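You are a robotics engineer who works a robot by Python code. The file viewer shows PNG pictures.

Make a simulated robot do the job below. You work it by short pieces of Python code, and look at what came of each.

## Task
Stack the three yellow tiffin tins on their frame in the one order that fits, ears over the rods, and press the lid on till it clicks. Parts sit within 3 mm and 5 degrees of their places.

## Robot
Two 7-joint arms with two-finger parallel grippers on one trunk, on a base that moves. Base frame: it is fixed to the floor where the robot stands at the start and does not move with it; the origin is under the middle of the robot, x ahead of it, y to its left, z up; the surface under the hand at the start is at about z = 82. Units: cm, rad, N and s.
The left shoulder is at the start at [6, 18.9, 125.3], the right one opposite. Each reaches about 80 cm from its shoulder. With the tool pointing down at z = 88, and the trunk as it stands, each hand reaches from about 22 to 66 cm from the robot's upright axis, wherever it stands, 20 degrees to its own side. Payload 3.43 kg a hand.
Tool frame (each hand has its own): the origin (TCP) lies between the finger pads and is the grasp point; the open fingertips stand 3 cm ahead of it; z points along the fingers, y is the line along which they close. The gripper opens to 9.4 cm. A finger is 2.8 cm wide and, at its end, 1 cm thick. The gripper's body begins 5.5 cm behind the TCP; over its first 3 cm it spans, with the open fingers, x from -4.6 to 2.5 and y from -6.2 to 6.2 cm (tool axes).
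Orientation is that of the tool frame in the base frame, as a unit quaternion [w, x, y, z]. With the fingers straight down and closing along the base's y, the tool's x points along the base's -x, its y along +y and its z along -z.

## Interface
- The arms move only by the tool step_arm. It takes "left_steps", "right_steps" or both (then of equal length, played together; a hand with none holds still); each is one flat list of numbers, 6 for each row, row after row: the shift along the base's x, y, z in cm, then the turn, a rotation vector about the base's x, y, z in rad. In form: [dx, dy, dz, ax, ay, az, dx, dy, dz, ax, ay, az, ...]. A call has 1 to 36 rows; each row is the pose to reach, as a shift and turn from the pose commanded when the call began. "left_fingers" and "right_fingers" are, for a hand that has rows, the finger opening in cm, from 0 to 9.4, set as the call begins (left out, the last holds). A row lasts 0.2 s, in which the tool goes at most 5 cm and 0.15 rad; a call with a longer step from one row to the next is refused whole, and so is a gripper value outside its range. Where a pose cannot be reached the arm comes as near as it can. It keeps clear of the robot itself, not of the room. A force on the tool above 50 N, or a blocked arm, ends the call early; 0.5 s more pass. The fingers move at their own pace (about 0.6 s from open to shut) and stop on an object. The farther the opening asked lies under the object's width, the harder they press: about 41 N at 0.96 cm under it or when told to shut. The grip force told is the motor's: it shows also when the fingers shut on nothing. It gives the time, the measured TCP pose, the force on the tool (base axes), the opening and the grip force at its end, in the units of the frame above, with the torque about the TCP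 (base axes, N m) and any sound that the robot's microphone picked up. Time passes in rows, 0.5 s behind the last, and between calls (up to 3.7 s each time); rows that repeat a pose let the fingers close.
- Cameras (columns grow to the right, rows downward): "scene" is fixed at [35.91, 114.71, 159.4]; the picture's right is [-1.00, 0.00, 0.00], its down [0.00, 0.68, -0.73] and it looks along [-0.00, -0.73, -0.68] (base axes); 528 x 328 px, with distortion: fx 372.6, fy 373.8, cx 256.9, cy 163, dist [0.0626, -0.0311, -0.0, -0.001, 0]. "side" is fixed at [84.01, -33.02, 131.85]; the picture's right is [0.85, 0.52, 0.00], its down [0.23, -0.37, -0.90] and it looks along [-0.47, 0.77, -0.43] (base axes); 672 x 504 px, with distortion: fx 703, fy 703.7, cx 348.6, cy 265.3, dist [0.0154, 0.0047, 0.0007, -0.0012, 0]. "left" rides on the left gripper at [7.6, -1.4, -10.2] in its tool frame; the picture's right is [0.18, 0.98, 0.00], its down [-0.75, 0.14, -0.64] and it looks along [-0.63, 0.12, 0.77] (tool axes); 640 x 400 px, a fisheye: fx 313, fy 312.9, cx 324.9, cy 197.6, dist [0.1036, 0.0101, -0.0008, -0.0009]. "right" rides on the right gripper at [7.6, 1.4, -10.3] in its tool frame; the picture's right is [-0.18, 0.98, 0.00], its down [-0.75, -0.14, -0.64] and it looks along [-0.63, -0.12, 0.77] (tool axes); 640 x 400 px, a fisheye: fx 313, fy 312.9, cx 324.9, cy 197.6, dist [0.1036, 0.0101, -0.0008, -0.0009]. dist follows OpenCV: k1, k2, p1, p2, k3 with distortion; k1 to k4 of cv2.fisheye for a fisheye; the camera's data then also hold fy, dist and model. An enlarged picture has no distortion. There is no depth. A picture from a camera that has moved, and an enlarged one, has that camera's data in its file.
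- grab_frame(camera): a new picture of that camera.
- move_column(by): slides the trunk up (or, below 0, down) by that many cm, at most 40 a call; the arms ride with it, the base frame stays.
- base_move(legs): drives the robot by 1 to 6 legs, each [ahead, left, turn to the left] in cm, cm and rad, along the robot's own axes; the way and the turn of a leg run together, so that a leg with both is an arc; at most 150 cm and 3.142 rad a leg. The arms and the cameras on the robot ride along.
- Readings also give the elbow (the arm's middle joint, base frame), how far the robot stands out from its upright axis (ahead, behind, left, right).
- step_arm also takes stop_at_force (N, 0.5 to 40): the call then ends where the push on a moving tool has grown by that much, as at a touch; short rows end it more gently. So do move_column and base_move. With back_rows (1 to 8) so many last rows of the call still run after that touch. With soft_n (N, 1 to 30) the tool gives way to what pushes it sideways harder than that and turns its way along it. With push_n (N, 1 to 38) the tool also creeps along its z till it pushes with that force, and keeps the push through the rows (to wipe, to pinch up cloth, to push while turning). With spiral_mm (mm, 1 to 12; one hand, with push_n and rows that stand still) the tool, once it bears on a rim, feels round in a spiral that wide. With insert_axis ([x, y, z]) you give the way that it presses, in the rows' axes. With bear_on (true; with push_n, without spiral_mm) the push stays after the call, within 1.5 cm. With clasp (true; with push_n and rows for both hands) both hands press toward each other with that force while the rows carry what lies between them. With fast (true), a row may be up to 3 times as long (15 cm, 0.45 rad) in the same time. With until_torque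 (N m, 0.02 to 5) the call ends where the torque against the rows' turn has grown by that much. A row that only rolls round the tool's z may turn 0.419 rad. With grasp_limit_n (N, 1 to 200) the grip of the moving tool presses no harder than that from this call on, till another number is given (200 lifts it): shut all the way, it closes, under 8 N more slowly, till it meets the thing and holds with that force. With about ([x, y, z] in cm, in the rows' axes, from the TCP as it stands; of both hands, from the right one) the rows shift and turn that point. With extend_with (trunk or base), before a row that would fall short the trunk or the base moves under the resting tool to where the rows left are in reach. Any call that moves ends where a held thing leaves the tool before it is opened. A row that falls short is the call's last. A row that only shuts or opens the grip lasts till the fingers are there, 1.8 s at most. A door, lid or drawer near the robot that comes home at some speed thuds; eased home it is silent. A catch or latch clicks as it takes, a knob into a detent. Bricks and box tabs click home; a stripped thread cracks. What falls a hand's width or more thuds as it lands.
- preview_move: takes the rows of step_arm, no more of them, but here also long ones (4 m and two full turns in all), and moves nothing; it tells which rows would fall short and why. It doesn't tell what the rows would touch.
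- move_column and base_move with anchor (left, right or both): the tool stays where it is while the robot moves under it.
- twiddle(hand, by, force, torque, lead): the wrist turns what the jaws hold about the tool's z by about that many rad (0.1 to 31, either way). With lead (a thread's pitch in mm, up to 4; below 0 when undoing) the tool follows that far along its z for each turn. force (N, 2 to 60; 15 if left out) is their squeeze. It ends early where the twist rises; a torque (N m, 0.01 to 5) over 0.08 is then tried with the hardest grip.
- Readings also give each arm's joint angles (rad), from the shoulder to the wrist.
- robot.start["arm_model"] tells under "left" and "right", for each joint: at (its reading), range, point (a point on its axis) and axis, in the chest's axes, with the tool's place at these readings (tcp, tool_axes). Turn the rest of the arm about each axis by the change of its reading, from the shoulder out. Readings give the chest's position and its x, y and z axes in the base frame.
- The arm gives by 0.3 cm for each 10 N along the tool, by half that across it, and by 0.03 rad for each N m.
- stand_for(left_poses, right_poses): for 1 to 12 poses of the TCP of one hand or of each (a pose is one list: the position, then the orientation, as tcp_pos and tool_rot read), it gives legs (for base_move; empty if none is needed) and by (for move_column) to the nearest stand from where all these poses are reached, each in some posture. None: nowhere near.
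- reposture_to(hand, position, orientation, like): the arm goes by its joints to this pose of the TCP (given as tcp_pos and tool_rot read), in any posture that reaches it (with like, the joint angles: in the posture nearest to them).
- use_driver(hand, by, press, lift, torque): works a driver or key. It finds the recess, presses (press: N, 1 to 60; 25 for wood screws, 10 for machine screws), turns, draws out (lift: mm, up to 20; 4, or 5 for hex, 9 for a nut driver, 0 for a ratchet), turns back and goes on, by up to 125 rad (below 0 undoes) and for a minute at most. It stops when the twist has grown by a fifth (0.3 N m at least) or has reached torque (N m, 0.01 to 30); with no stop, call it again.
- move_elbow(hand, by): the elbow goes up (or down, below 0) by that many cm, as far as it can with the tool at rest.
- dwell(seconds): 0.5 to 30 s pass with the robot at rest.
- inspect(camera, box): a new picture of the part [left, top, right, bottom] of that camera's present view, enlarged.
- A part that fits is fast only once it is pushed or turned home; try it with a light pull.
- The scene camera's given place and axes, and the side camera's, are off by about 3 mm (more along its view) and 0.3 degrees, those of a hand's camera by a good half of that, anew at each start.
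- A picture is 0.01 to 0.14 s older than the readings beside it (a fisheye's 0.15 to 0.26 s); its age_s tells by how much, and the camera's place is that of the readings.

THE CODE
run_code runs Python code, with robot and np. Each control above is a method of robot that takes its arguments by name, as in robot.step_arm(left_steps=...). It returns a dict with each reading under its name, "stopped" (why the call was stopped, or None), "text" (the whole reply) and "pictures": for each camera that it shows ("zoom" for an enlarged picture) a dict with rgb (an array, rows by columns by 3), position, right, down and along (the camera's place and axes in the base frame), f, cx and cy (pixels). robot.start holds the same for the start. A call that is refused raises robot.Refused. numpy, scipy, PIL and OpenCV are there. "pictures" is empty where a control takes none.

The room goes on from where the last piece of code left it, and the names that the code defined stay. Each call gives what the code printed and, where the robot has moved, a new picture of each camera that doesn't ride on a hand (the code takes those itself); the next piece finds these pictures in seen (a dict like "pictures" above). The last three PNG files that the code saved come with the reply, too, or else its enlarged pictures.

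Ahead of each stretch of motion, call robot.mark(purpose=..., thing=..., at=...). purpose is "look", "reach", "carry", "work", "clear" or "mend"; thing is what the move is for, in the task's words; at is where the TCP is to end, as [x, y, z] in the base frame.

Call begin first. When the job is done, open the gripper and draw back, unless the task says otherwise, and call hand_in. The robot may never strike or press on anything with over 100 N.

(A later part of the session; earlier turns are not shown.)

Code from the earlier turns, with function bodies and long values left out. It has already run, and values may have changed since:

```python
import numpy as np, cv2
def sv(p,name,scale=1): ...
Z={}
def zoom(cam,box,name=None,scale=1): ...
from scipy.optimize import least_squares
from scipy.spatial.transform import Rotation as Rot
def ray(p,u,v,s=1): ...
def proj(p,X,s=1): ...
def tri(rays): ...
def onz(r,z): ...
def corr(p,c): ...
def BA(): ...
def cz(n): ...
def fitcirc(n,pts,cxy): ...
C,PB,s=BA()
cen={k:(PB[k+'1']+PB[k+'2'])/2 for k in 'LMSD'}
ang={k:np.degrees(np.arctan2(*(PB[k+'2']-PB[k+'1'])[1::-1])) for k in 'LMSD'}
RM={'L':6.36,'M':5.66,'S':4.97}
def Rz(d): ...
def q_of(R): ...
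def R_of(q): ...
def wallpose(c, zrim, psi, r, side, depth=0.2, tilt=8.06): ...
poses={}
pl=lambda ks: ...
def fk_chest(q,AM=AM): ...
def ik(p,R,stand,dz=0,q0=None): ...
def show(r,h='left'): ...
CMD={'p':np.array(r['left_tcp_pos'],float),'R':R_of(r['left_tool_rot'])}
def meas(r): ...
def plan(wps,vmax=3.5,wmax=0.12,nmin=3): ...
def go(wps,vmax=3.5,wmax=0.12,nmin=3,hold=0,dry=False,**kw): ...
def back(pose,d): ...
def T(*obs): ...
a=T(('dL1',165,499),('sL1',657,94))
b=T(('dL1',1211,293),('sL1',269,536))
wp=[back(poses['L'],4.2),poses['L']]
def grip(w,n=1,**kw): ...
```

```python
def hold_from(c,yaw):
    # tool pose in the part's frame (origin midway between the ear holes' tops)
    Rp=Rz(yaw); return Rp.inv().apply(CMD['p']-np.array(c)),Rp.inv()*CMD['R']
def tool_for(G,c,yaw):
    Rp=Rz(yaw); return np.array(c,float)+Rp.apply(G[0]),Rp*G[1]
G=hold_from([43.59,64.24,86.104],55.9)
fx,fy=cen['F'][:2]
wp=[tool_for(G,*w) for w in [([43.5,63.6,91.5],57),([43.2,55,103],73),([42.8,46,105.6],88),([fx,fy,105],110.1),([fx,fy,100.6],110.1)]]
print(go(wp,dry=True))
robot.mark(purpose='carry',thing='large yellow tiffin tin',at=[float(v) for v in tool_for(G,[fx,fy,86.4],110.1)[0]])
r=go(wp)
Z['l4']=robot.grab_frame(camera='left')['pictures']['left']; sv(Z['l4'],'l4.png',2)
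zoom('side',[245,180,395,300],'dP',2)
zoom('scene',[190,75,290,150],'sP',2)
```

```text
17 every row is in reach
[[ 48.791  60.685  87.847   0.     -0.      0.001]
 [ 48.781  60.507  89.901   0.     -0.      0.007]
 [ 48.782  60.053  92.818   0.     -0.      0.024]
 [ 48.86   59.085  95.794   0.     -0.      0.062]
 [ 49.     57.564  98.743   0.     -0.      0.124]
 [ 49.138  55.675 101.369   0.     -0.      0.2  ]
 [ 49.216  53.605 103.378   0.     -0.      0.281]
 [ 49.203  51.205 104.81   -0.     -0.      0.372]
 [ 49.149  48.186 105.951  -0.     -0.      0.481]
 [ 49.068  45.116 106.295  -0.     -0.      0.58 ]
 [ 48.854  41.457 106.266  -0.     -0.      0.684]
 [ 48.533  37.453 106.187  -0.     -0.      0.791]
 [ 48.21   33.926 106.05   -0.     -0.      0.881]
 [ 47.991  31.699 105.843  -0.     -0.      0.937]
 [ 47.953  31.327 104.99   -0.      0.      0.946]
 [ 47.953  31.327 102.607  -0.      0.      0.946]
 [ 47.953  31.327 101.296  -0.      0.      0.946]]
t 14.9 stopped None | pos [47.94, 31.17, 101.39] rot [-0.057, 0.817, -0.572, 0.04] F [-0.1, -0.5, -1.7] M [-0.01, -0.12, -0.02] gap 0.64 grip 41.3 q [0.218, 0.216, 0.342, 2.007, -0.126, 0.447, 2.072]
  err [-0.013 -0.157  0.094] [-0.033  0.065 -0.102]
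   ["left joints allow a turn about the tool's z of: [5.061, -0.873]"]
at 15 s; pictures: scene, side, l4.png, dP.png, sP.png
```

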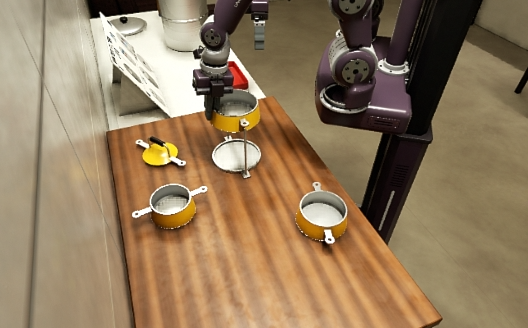

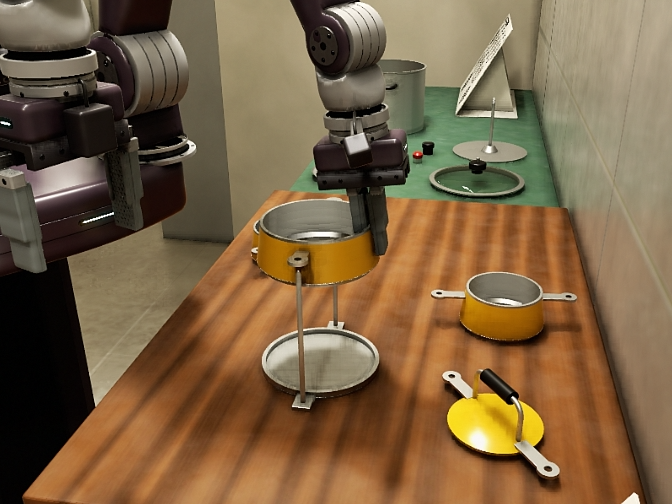

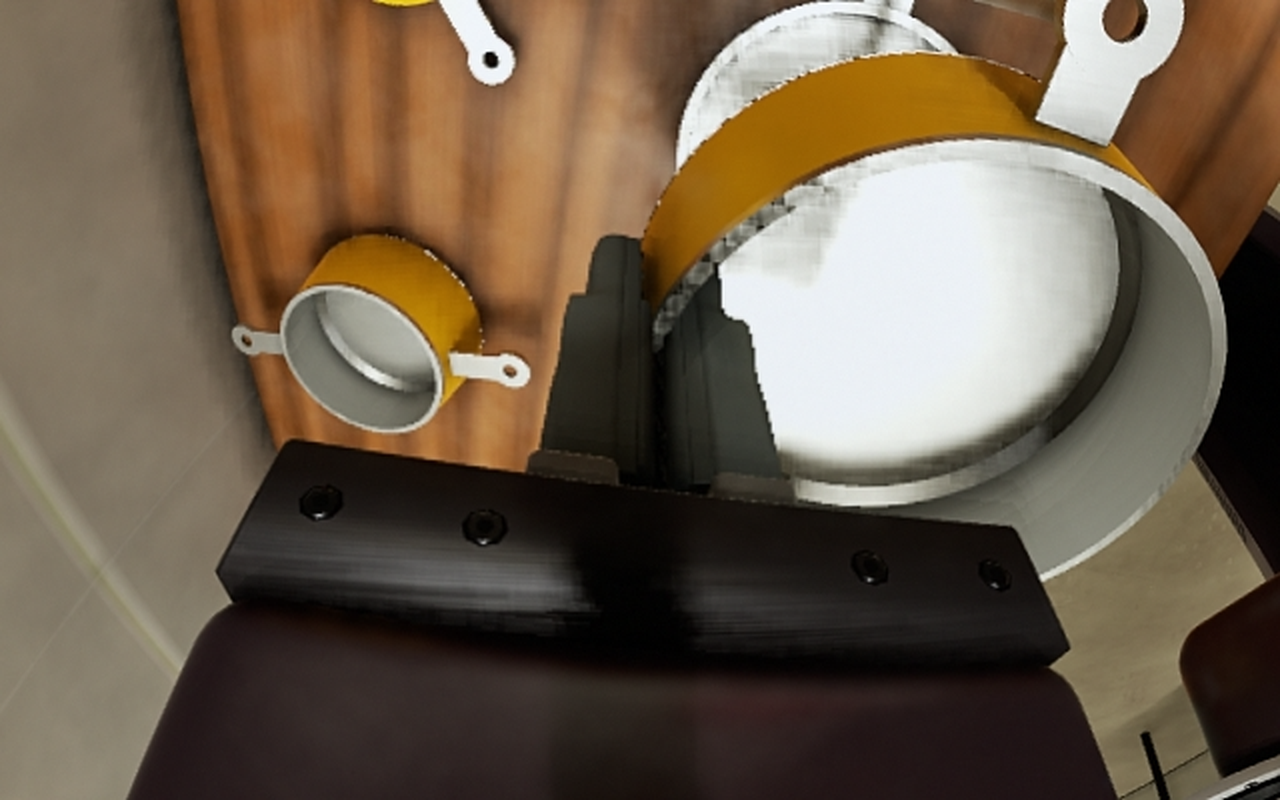

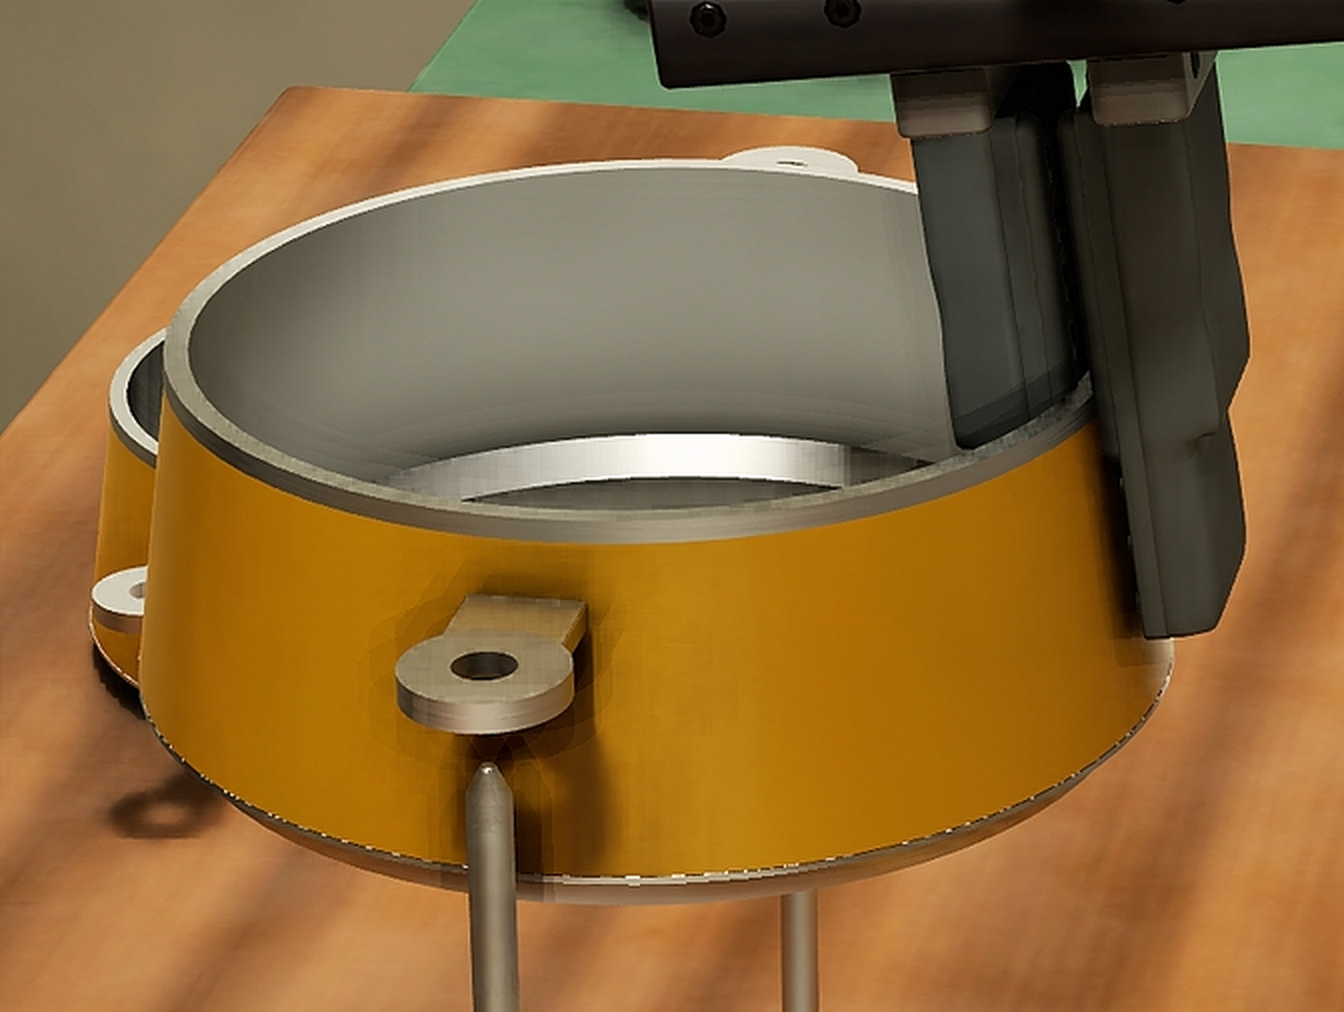

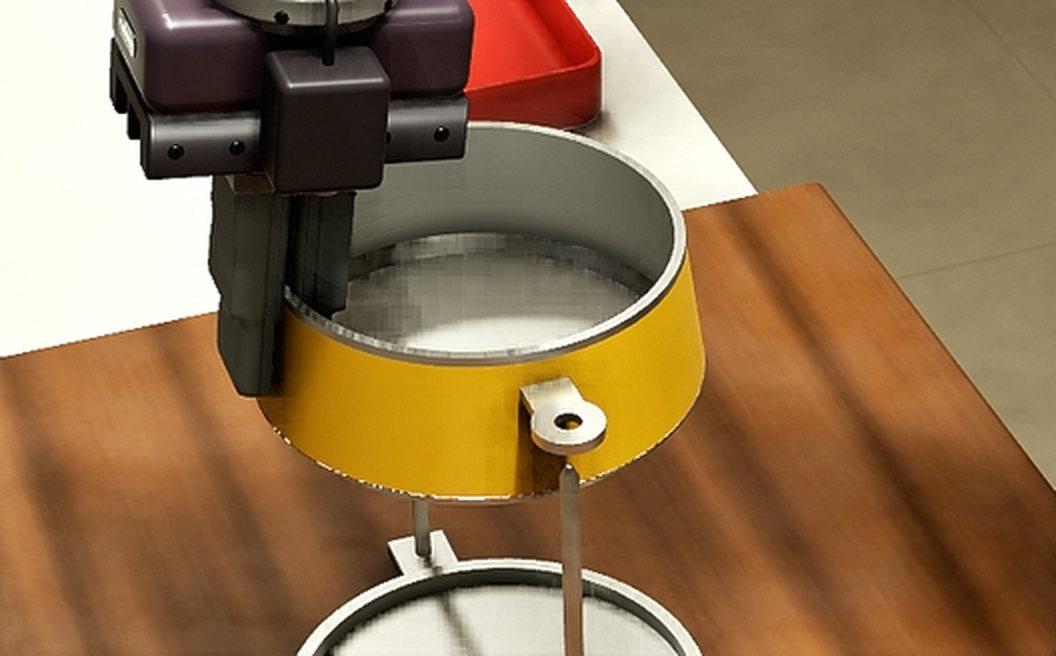

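```python
RO={'L':6.544,'M':5.84,'S':5.15}; RI={'L':6.184,'M':5.486,'S':4.79}; RB={'L':7.21,'M':6.517,'S':5.816}
HALF=8.82
def fitpart(k,holes,circs,c0,yaw0):
    # holes: (pic,u,v,sign) sign -1 = rod A side ; circs: (pic,radius,dz,[(u,v)..])
    def f(x):
        R=Rot.from_rotvec([x[3],x[4],0])*Rz(x[5]); r=[]
        for n,u,v,sg in holes:
            p=cz(n); X=x[:3]+R.apply([sg*HALF,0,0]); r+=list(proj(p,X,2)[0]-[u,v])
        th=np.linspace(0,2*np.pi,3000)
        for n,rad,dz,pts in circs:
            uv=proj(cz(n),x[:3]+R.apply(np.stack([rad*np.cos(th),rad*np.sin(th),dz+0*th],1)),2)
            for q in pts:
                i=np.argmin(np.linalg.norm(uv[:-1]-q,axis=1)); t=uv[i+1]-uv[i]; t/=np.linalg.norm(t); e=q-uv[i]; r.append(t[0]*e[1]-t[1]*e[0])
        r+=[x[3]/0.03,x[4]/0.03]
        return np.array(r)
    s=least_squares(f,list(c0)+[0,0,yaw0],x_scale=[1,1,1,.1,.1,5]); x=s.x
    R=Rot.from_rotvec([x[3],x[4],0])*Rz(x[5])
    A=x[:3]+R.apply([-HALF,0,0]); B=x[:3]+R.apply([HALF,0,0])
    print('centre',x[:3],'tilt',np.degrees(x[3:5]),'yaw',round(x[5],2),'res',np.round(s.fun,1))
    print('A-rod',A-PB['At'],'B-rod',B-PB['Bt']); return x[:3],R
print('tips',proj(cz('dP'),PB['At'],2),proj(cz('sP'),PB['Bt'],2),'seen (488,764) (569,465)')
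cL,RL=fitpart('L',[('dP',484,665,-1),('sP',569,422,1)],
 [('dP',RO['L'],0.99,[(164,360),(680,158),(400,190)]),('dP',RI['L'],0.99,[(189,358),(680,167),(620,509)]),('dP',RB['L'],-3.81,[(139,690),(640,882),(1173,665)]),
  ('sP',RO['L'],0.99,[(686,232),(490,121)]),('sP',RI['L'],0.99,[(673,230)]),('sP',RB['L'],-3.81,[(705,360),(480,498)])],[fx,fy,100.6],110)
zoom('right',[430,60,640,260],'rP',2)
```

```text
tips [[485.936 766.202]] [[567.966 464.919]] seen (488,764) (569,465)
centre [ 42.076  29.055 100.605] tilt [ 0.422 -0.572] yaw 110.5 res [ 0.4 -0.6 -1.2 -1.  -1.7 -0.3  0.2  0.2 -0.7  0.3 -0.5 -0.5  0.3  1.3  0.7  0.1  1.2 -3.1  0.2 -0.3]
A-rod [ 0.095 -0.082  1.461] B-rod [-0.027 -0.134  1.514]
at 15 s; pictures: rP.png
```

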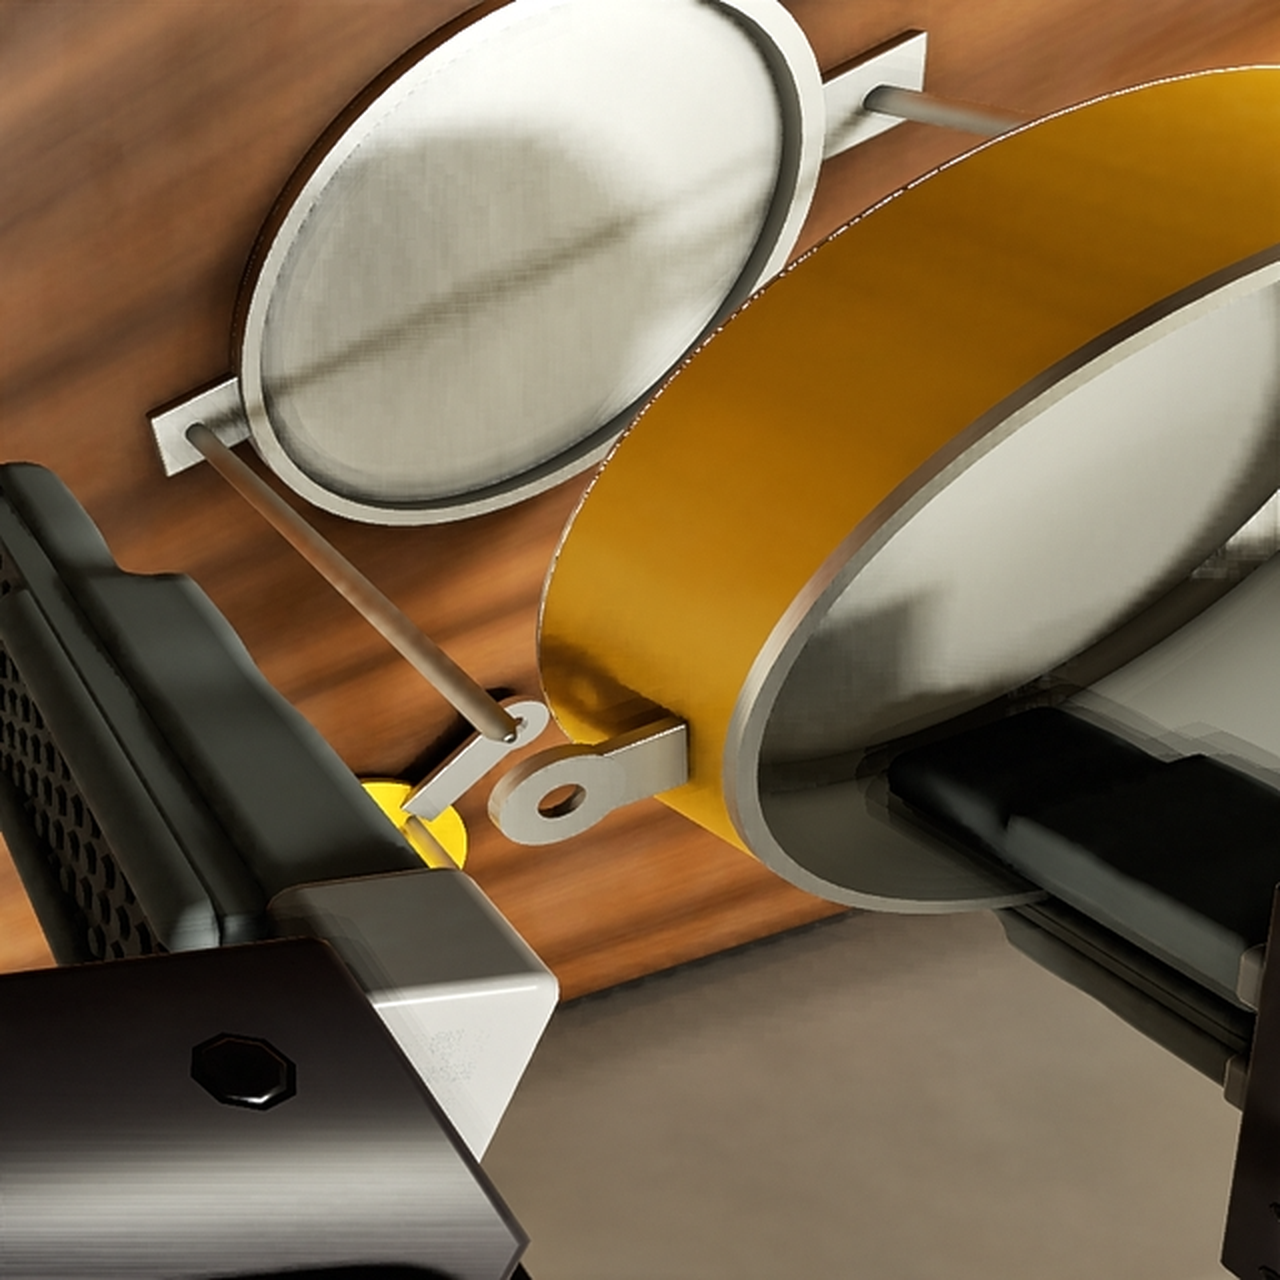

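```python
def regrip(c,R): return R.inv().apply(CMD['p']-np.array(c)),R.inv()*CMD['R']
G=regrip(cL,RL)
wp=[tool_for(G,[fx,fy,99.8],110.1),tool_for(G,[fx,fy,96.5],110.1)]
r=go(wp,vmax=0.6,stop_at_force=4)
zoom('side',[245,210,395,330],'dP',2)
zoom('scene',[190,85,290,160],'sP',2)
```

```text
t 17.2 stopped None | pos [47.88, 31.34, 97.33] rot [-0.05, 0.816, -0.575, 0.037] F [-0.3, 0.2, -1.5] M [0.07, -0.09, 0.06] gap 0.64 grip 40.7 q [0.232, 0.3, 0.4, 1.983, -0.129, 0.34, 2.061]
  err [-0.061 -0.058  0.214] [-0.051  0.246 -0.062]
   ["left joints allow a turn about the tool's z of: [5.061, -0.873]"]
at 17 s; pictures: scene, side, dP.png, sP.png
```

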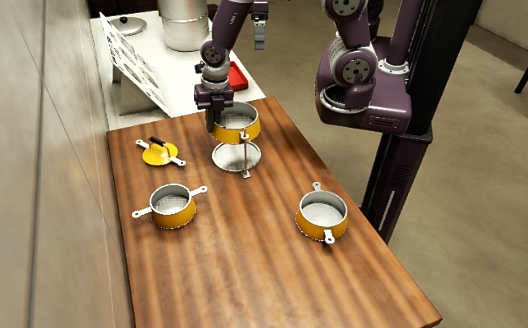

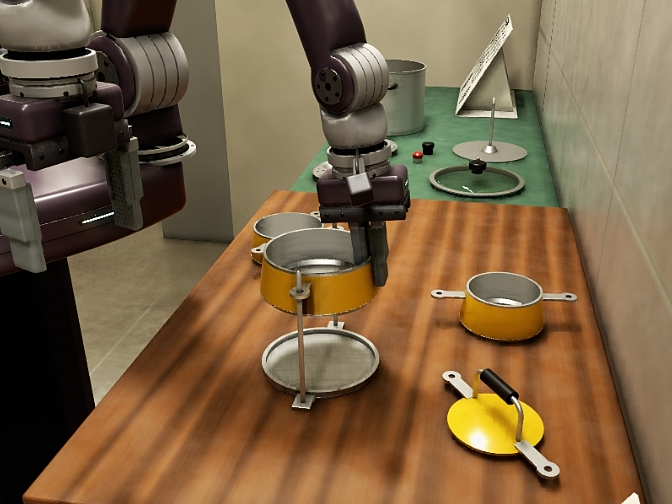

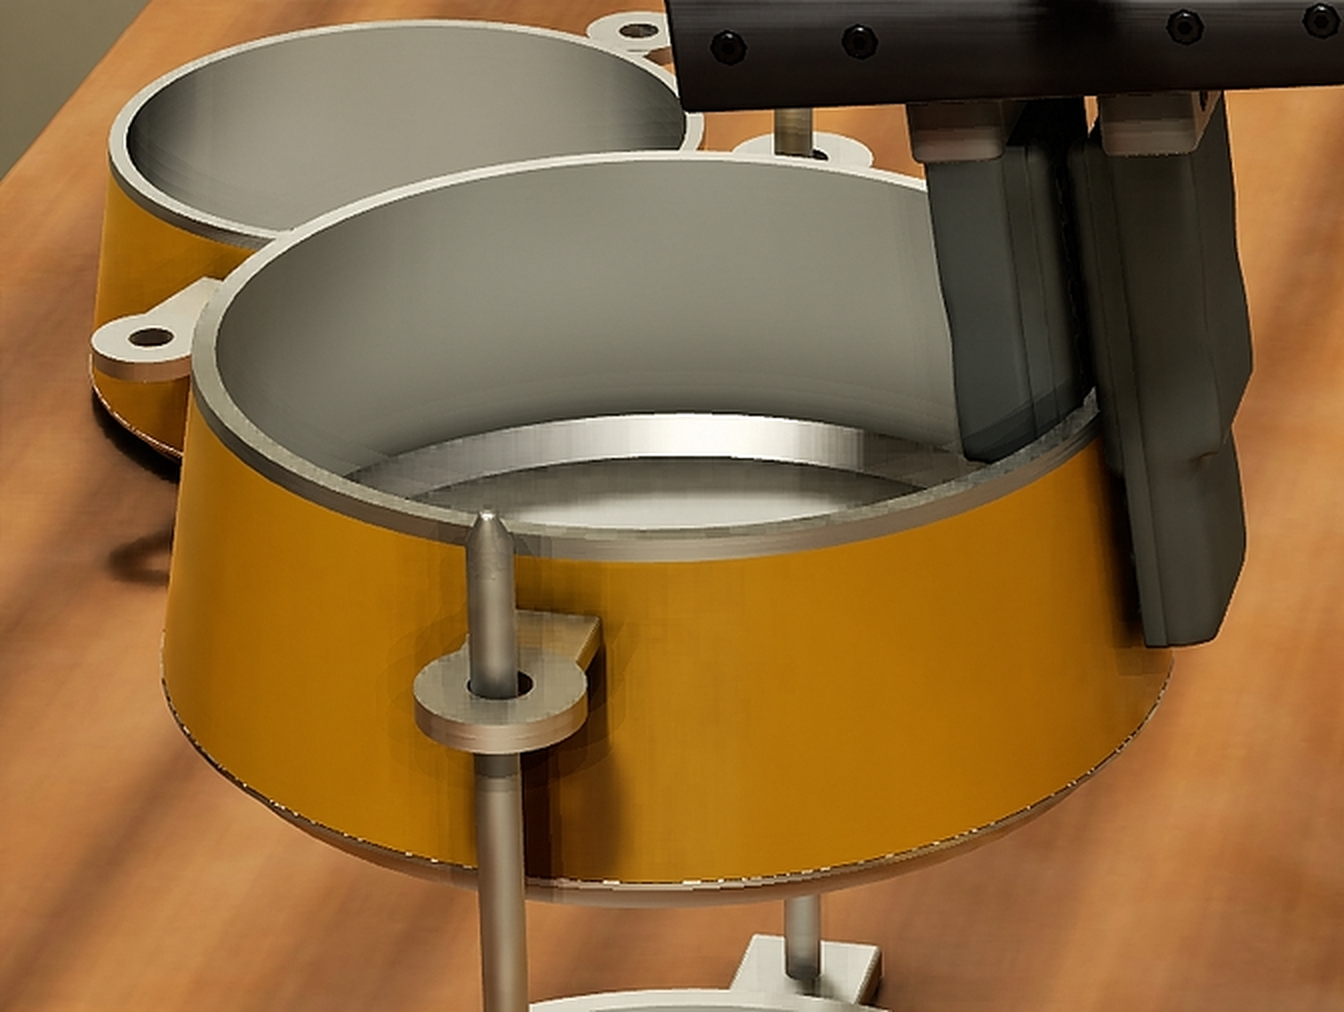

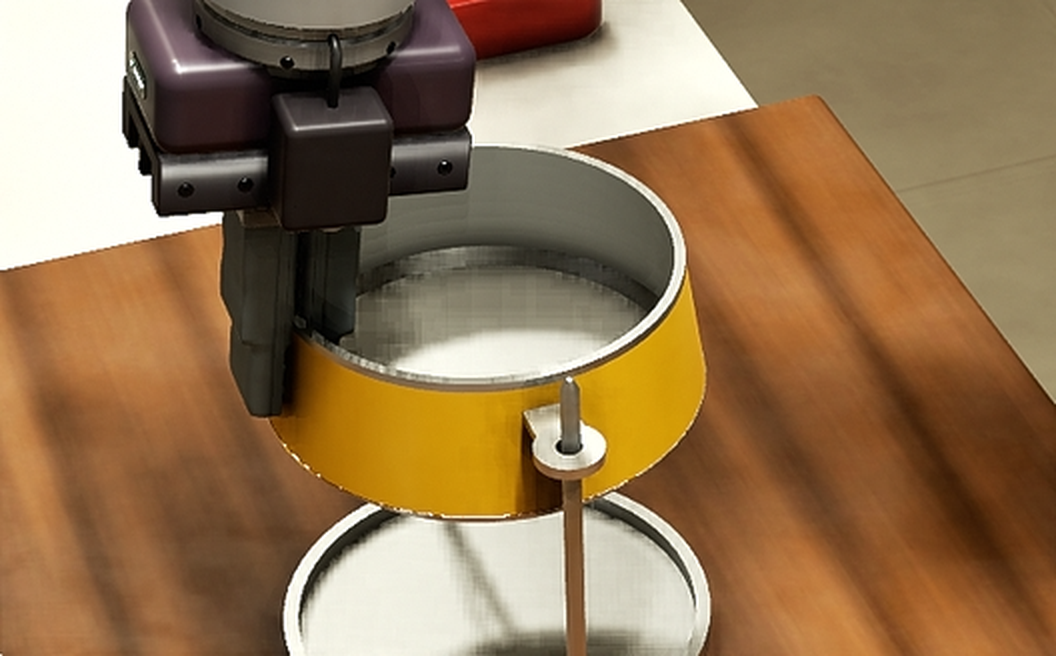

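```python
ox,oy=fx-0.07,fy-0.04
wp=[tool_for(G,[ox,oy,95.5],110.1),tool_for(G,[ox,oy,86.0],110.1)]
r=go(wp,vmax=0.6,stop_at_force=5)
zoom('side',[240,250,410,420],'dP',2)
zoom('scene',[185,105,295,190],'sP',2)
```

```text
t 22.3 stopped stopped in row 18 (left hand): the force on the tool changed by as much as was asked; the commanded pose now lies on the row's line, as far along as the tool got | pos [47.96, 31.21, 87.28] rot [-0.05, 0.815, -0.576, 0.037] F [-0.4, -0.5, -1.5] M [0.03, -0.08, 0.04] gap 0.64 grip 41.0 q [0.227, 0.48, 0.644, 1.789, -0.382, 0.117, 2.323]
  err [0. 0. 0.] [0. 0. 0.]
   ["left joints allow a turn about the tool's z of: [6.283, -0.873]", "stopped in row 18 (left hand): the force on the tool changed by as much as was asked; the commanded pose now lies on the row's line, as far along as the tool got"]
at 22 s; pictures: scene, side, dP.png, sP.png
```

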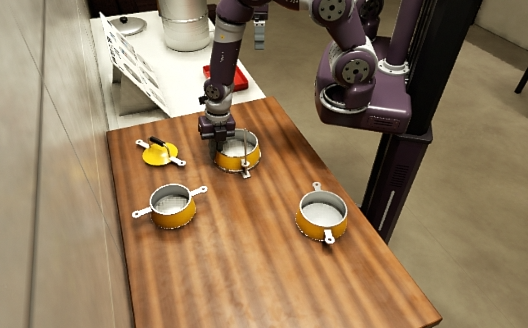

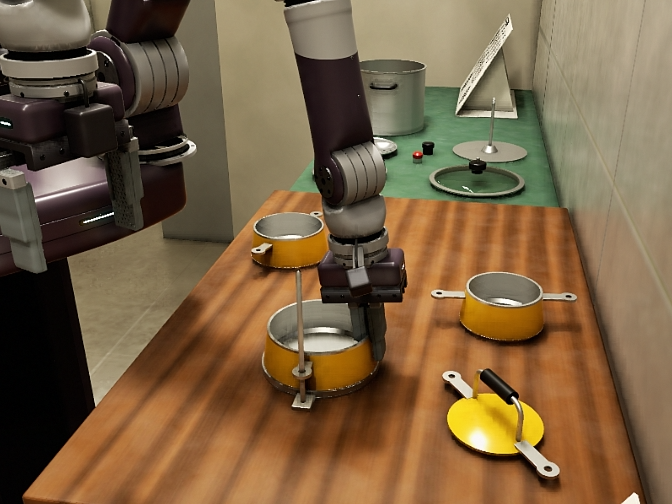

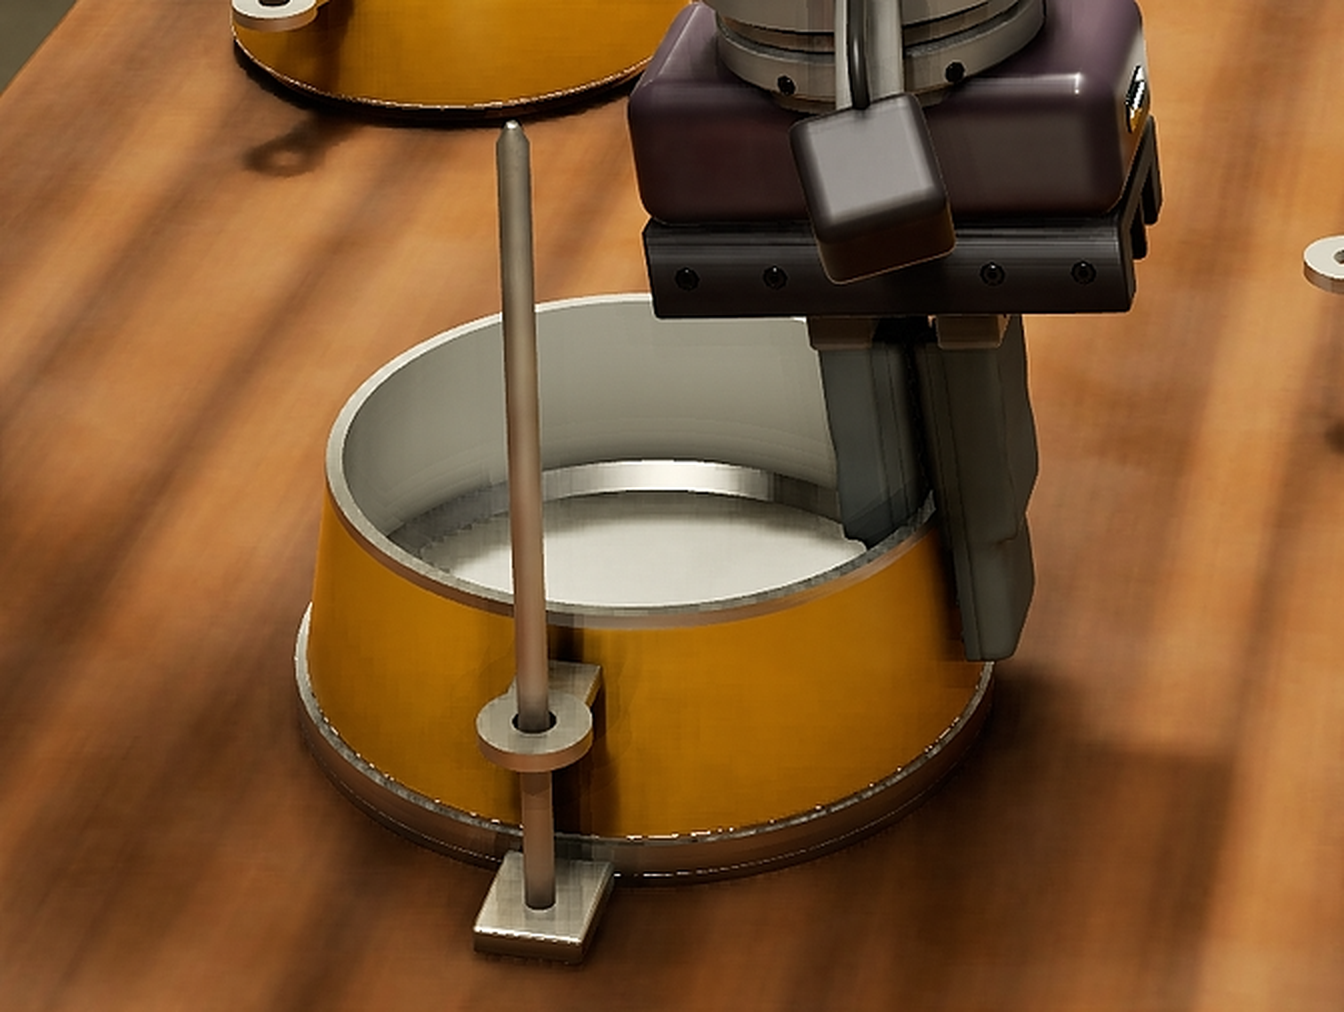

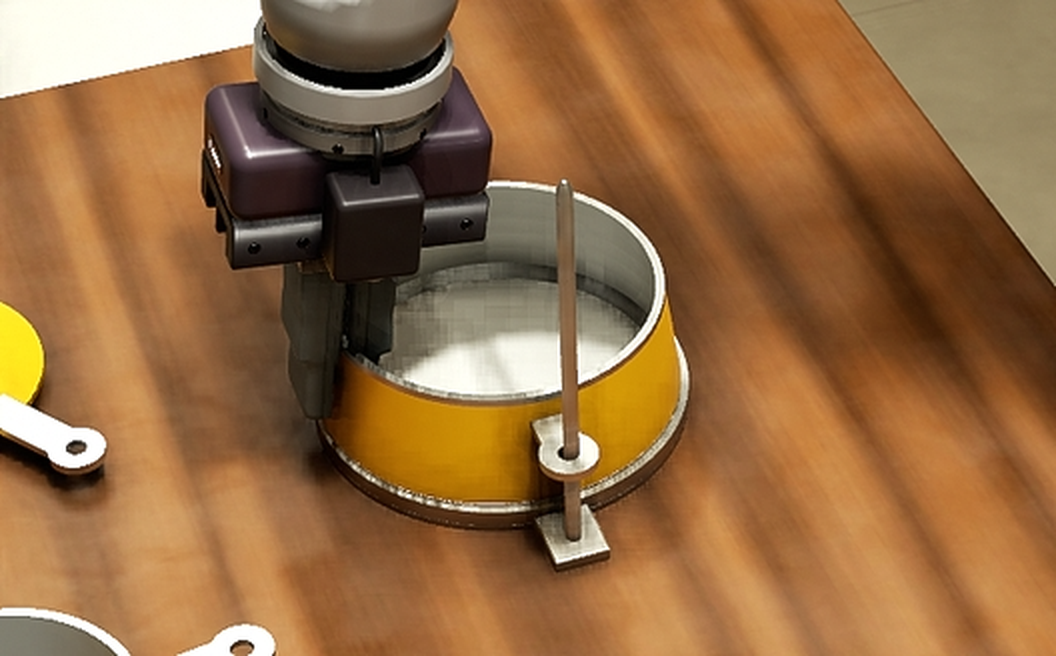

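```python
c1,R1=fitpart('L',[('dP',535,721,-1),('sP',569,453,1)],
 [('dP',RO['L'],0.99,[(326,460),(620,293)]),('dP',RI['L'],0.99,[(344,458),(620,302),(630,607)]),('dP',RB['L'],-3.81,[(307,650),(640,839)]),
  ('sP',RO['L'],0.99,[(665,285),(500,182)]),('sP',RI['L'],0.99,[(654,283)])],[fx,fy,86.5],110)
assert abs(c1[2]-86.4)<0.25
poses['M']=wallpose(cen['M']+[-0.12,-0.05,0],87.1,ang['M'],RM['M'],1,depth=0.25)
robot.mark(purpose='clear',thing='large yellow tiffin tin',at=[47.0,32.0,96.0])
r=grip(3.5)
here=(CMD['p'].copy(),CMD['R'])
pre=back(poses['M'],5.5)
Rm=lambda t: Rot.from_rotvec((pre[1]*here[1].inv()).as_rotvec()*t)*here[1]
wp=[back(here,5),(np.array([46.6,34,97]),Rm(0.05)),(np.array([43,45.5,99]),Rm(0.35)),(np.array([31,53,96.5]),Rm(0.8)),pre]
print(go(wp,dry=True))
robot.mark(purpose='reach',thing='middle yellow tiffin tin',at=[float(v) for v in poses['M'][0]])
r=go(wp)
Z['l5']=robot.grab_frame(camera='left')['pictures']['left']; sv(Z['l5'],'l5.png',2)
zoom('side',[232,195,344,279],'dM1',2)
zoom('scene',[270,178,380,248],'sM1',2)
```

```text
centre [42.088 29.199 86.524] tilt [ 0.097 -0.004] yaw 109.94 res [ 0.2 -0.2 -0.3  0.   0.1  0.4 -0.3 -0.8  1.2  0.  -1.7  0.6  0.3 -0.9  0.1 -0. ]
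A-rod [  0.026   0.032 -12.603] B-rod [  0.065   0.04  -12.582]
t 22.8 stopped None | pos [47.98, 31.24, 87.3] rot [-0.05, 0.815, -0.576, 0.037] F [-1.1, -0.4, -1.1] M [-0.02, -0.05, 0.03] gap 3.55 grip 0.0 q [0.229, 0.483, 0.639, 1.791, -0.377, 0.117, 2.316]
   ["left joints allow a turn about the tool's z of: [6.283, -0.873]"]
15 every row is in reach
[[47.83  31.103 88.502  0.     0.     0.   ]
 [47.557 31.021 90.83   0.     0.     0.   ]
 [47.127 31.564 94.216  0.    -0.    -0.002]
 [46.633 33.878 96.939  0.    -0.001 -0.014]
 [45.918 36.781 97.886  0.001 -0.002 -0.031]
 [44.978 40.465 98.569  0.001 -0.003 -0.057]
 [43.779 43.984 98.943  0.002 -0.005 -0.085]
 [42.189 46.563 98.958  0.002 -0.006 -0.114]
 [39.628 48.817 98.601  0.003 -0.008 -0.146]
 [36.419 50.794 97.955  0.004 -0.01  -0.179]
 [33.059 52.321 97.115  0.004 -0.011 -0.212]
 [30.001 53.268 96.117  0.005 -0.013 -0.24 ]
 [27.057 53.943 94.441  0.005 -0.014 -0.266]
 [25.088 54.216 93.035  0.006 -0.015 -0.281]
 [24.102 54.273 92.296  0.006 -0.015 -0.289]]
t 26.4 stopped None | pos [23.93, 54.37, 92.29] rot [-0.051, 0.725, -0.685, 0.051] F [0.2, -0.4, -0.8] M [0.0, -0.02, -0.01] gap 3.55 grip 0.1 q [1.477, -0.03, 0.958, 1.967, 0.625, 0.232, -0.195]
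  err [-0.172  0.097 -0.006] [-0.222 -0.221  0.292]
   ["left joints allow a turn about the tool's z of: [2.967, -4.538]"]
at 26 s; pictures: scene, side, l5.png, dM1.png, sM1.png
```

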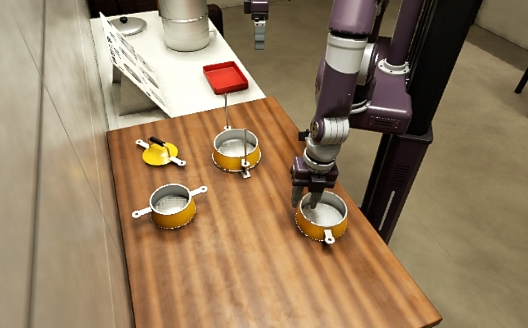

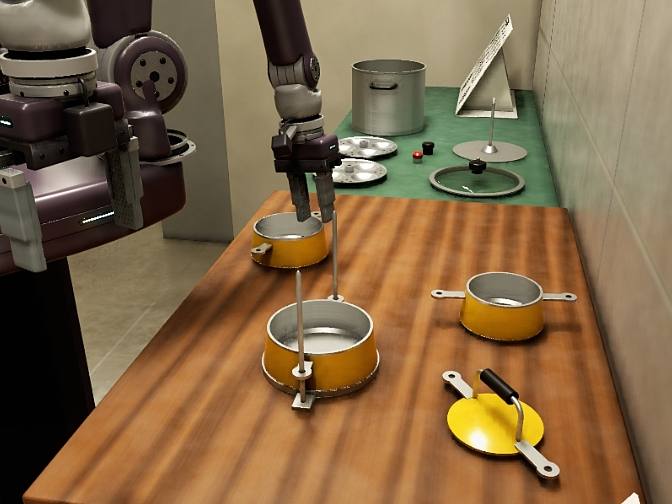

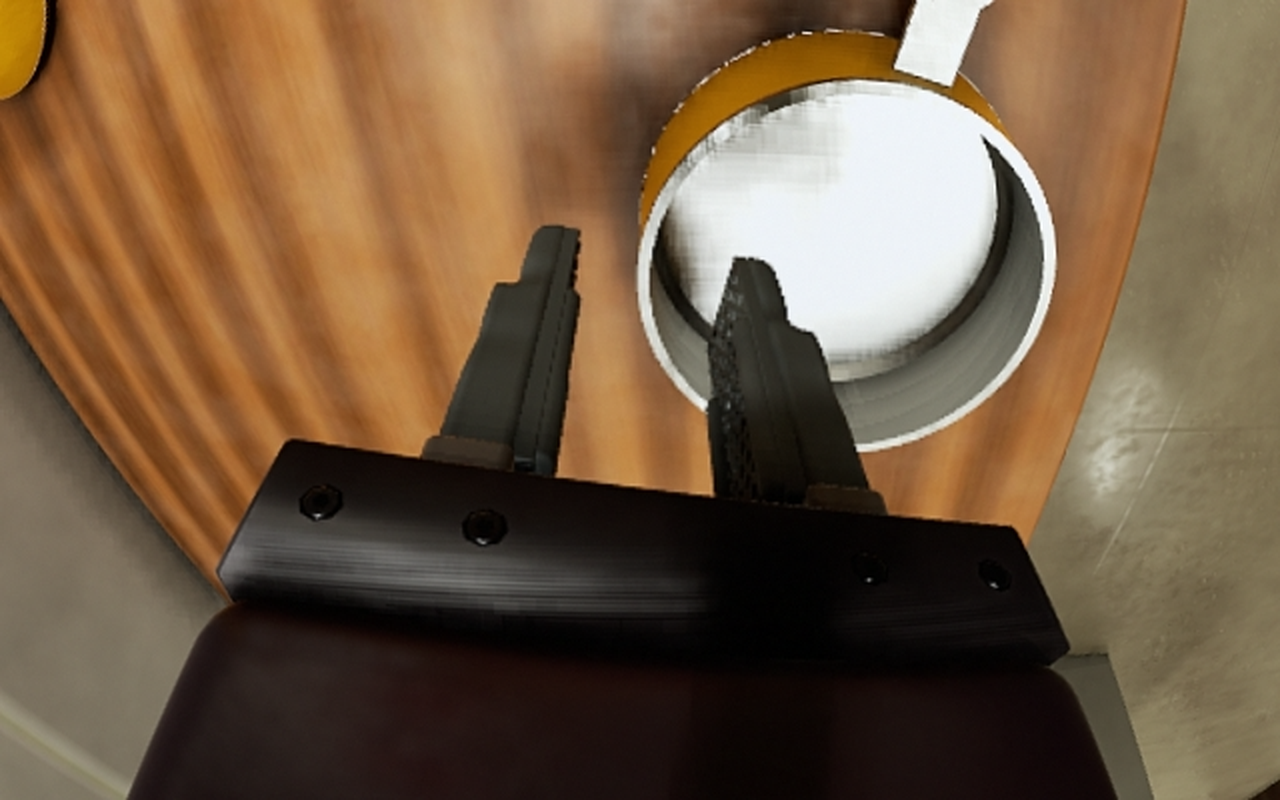

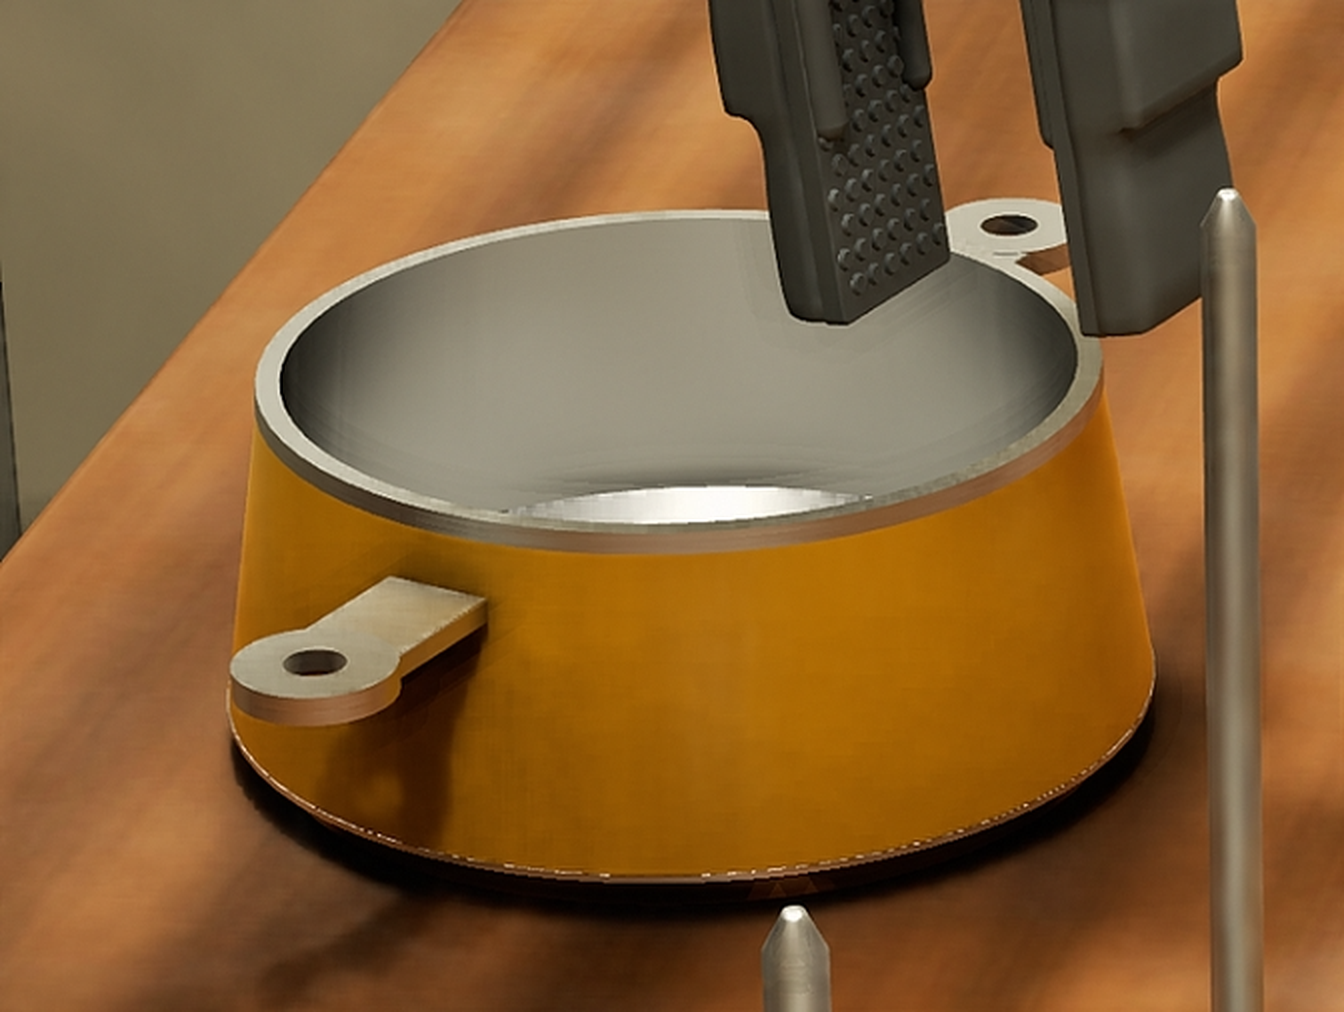

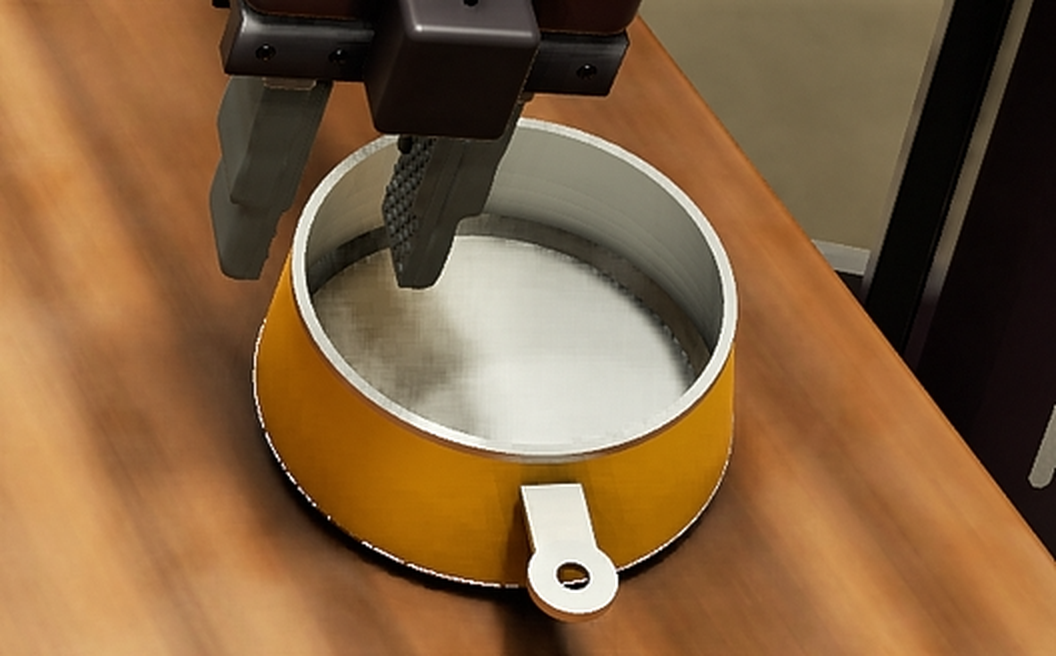

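```python
def rimfit(n,pts,rad,z=87.1):
    X=np.array([onz(ray(cz(n),u,v,2),z)[:2] for u,v in pts])
    s=least_squares(lambda c:np.linalg.norm(X-c,axis=1)-rad,X.mean(0)); return s.x,np.round(s.fun,2)
ch,e=rimfit('l5',[(637,275),(1056,260),(870,451),(865,78),(680,398),(1000,378)],RO['M']); print(ch,e,cen['M'])
p,R=meas(r); off=(CMD['p']-p)[:2]
cM=np.array([*(0.6*(ch+off)+0.4*(cen['M'][:2]+[-0.05,0]+off)),86.1]); print(cM)
poses['M']=wallpose(cM,87.1,ang['M'],RM['M'],1,depth=0.25)
r=go([poses['M']],vmax=2.2)
r=grip(0)
Z['l6']=robot.grab_frame(camera='left')['pictures']['left']; sv(Z['l6'],'l6.png',2)
zoom('side',[232,195,344,279],'dM1',2)
zoom('scene',[270,178,380,248],'sM1',2)
```

```text
[19.192 54.351] [ 0.02  0.21  0.1   0.17  0.23 -0.03] [19.304 54.07  86.105]
[19.389 54.141 86.1  ]
t 27.6 stopped None | pos [24.78, 54.56, 86.74] rot [-0.05, 0.726, -0.685, 0.05] F [-0.5, -0.4, 0.0] M [-0.01, -0.01, 0.02] gap 3.55 grip 0.0 q [1.449, 0.0, 1.248, 1.703, 0.794, 0.185, -0.34]
  err [-0.297  0.126 -0.11 ] [-0.232 -0.054  0.371]
   ["left joints allow a turn about the tool's z of: [2.967, -5.061]"]
t 28.1 stopped None | pos [24.9, 54.63, 86.82] rot [-0.049, 0.726, -0.684, 0.051] F [1.3, -0.4, -0.1] M [-0.07, -0.03, 0.02] gap 0.67 grip 40.9 q [1.447, 0.003, 1.243, 1.707, 0.792, 0.187, -0.337]
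   ["left joints allow a turn about the tool's z of: [2.967, -5.061]"]
at 28 s; pictures: scene, side, l6.png, dM1.png, sM1.png
```

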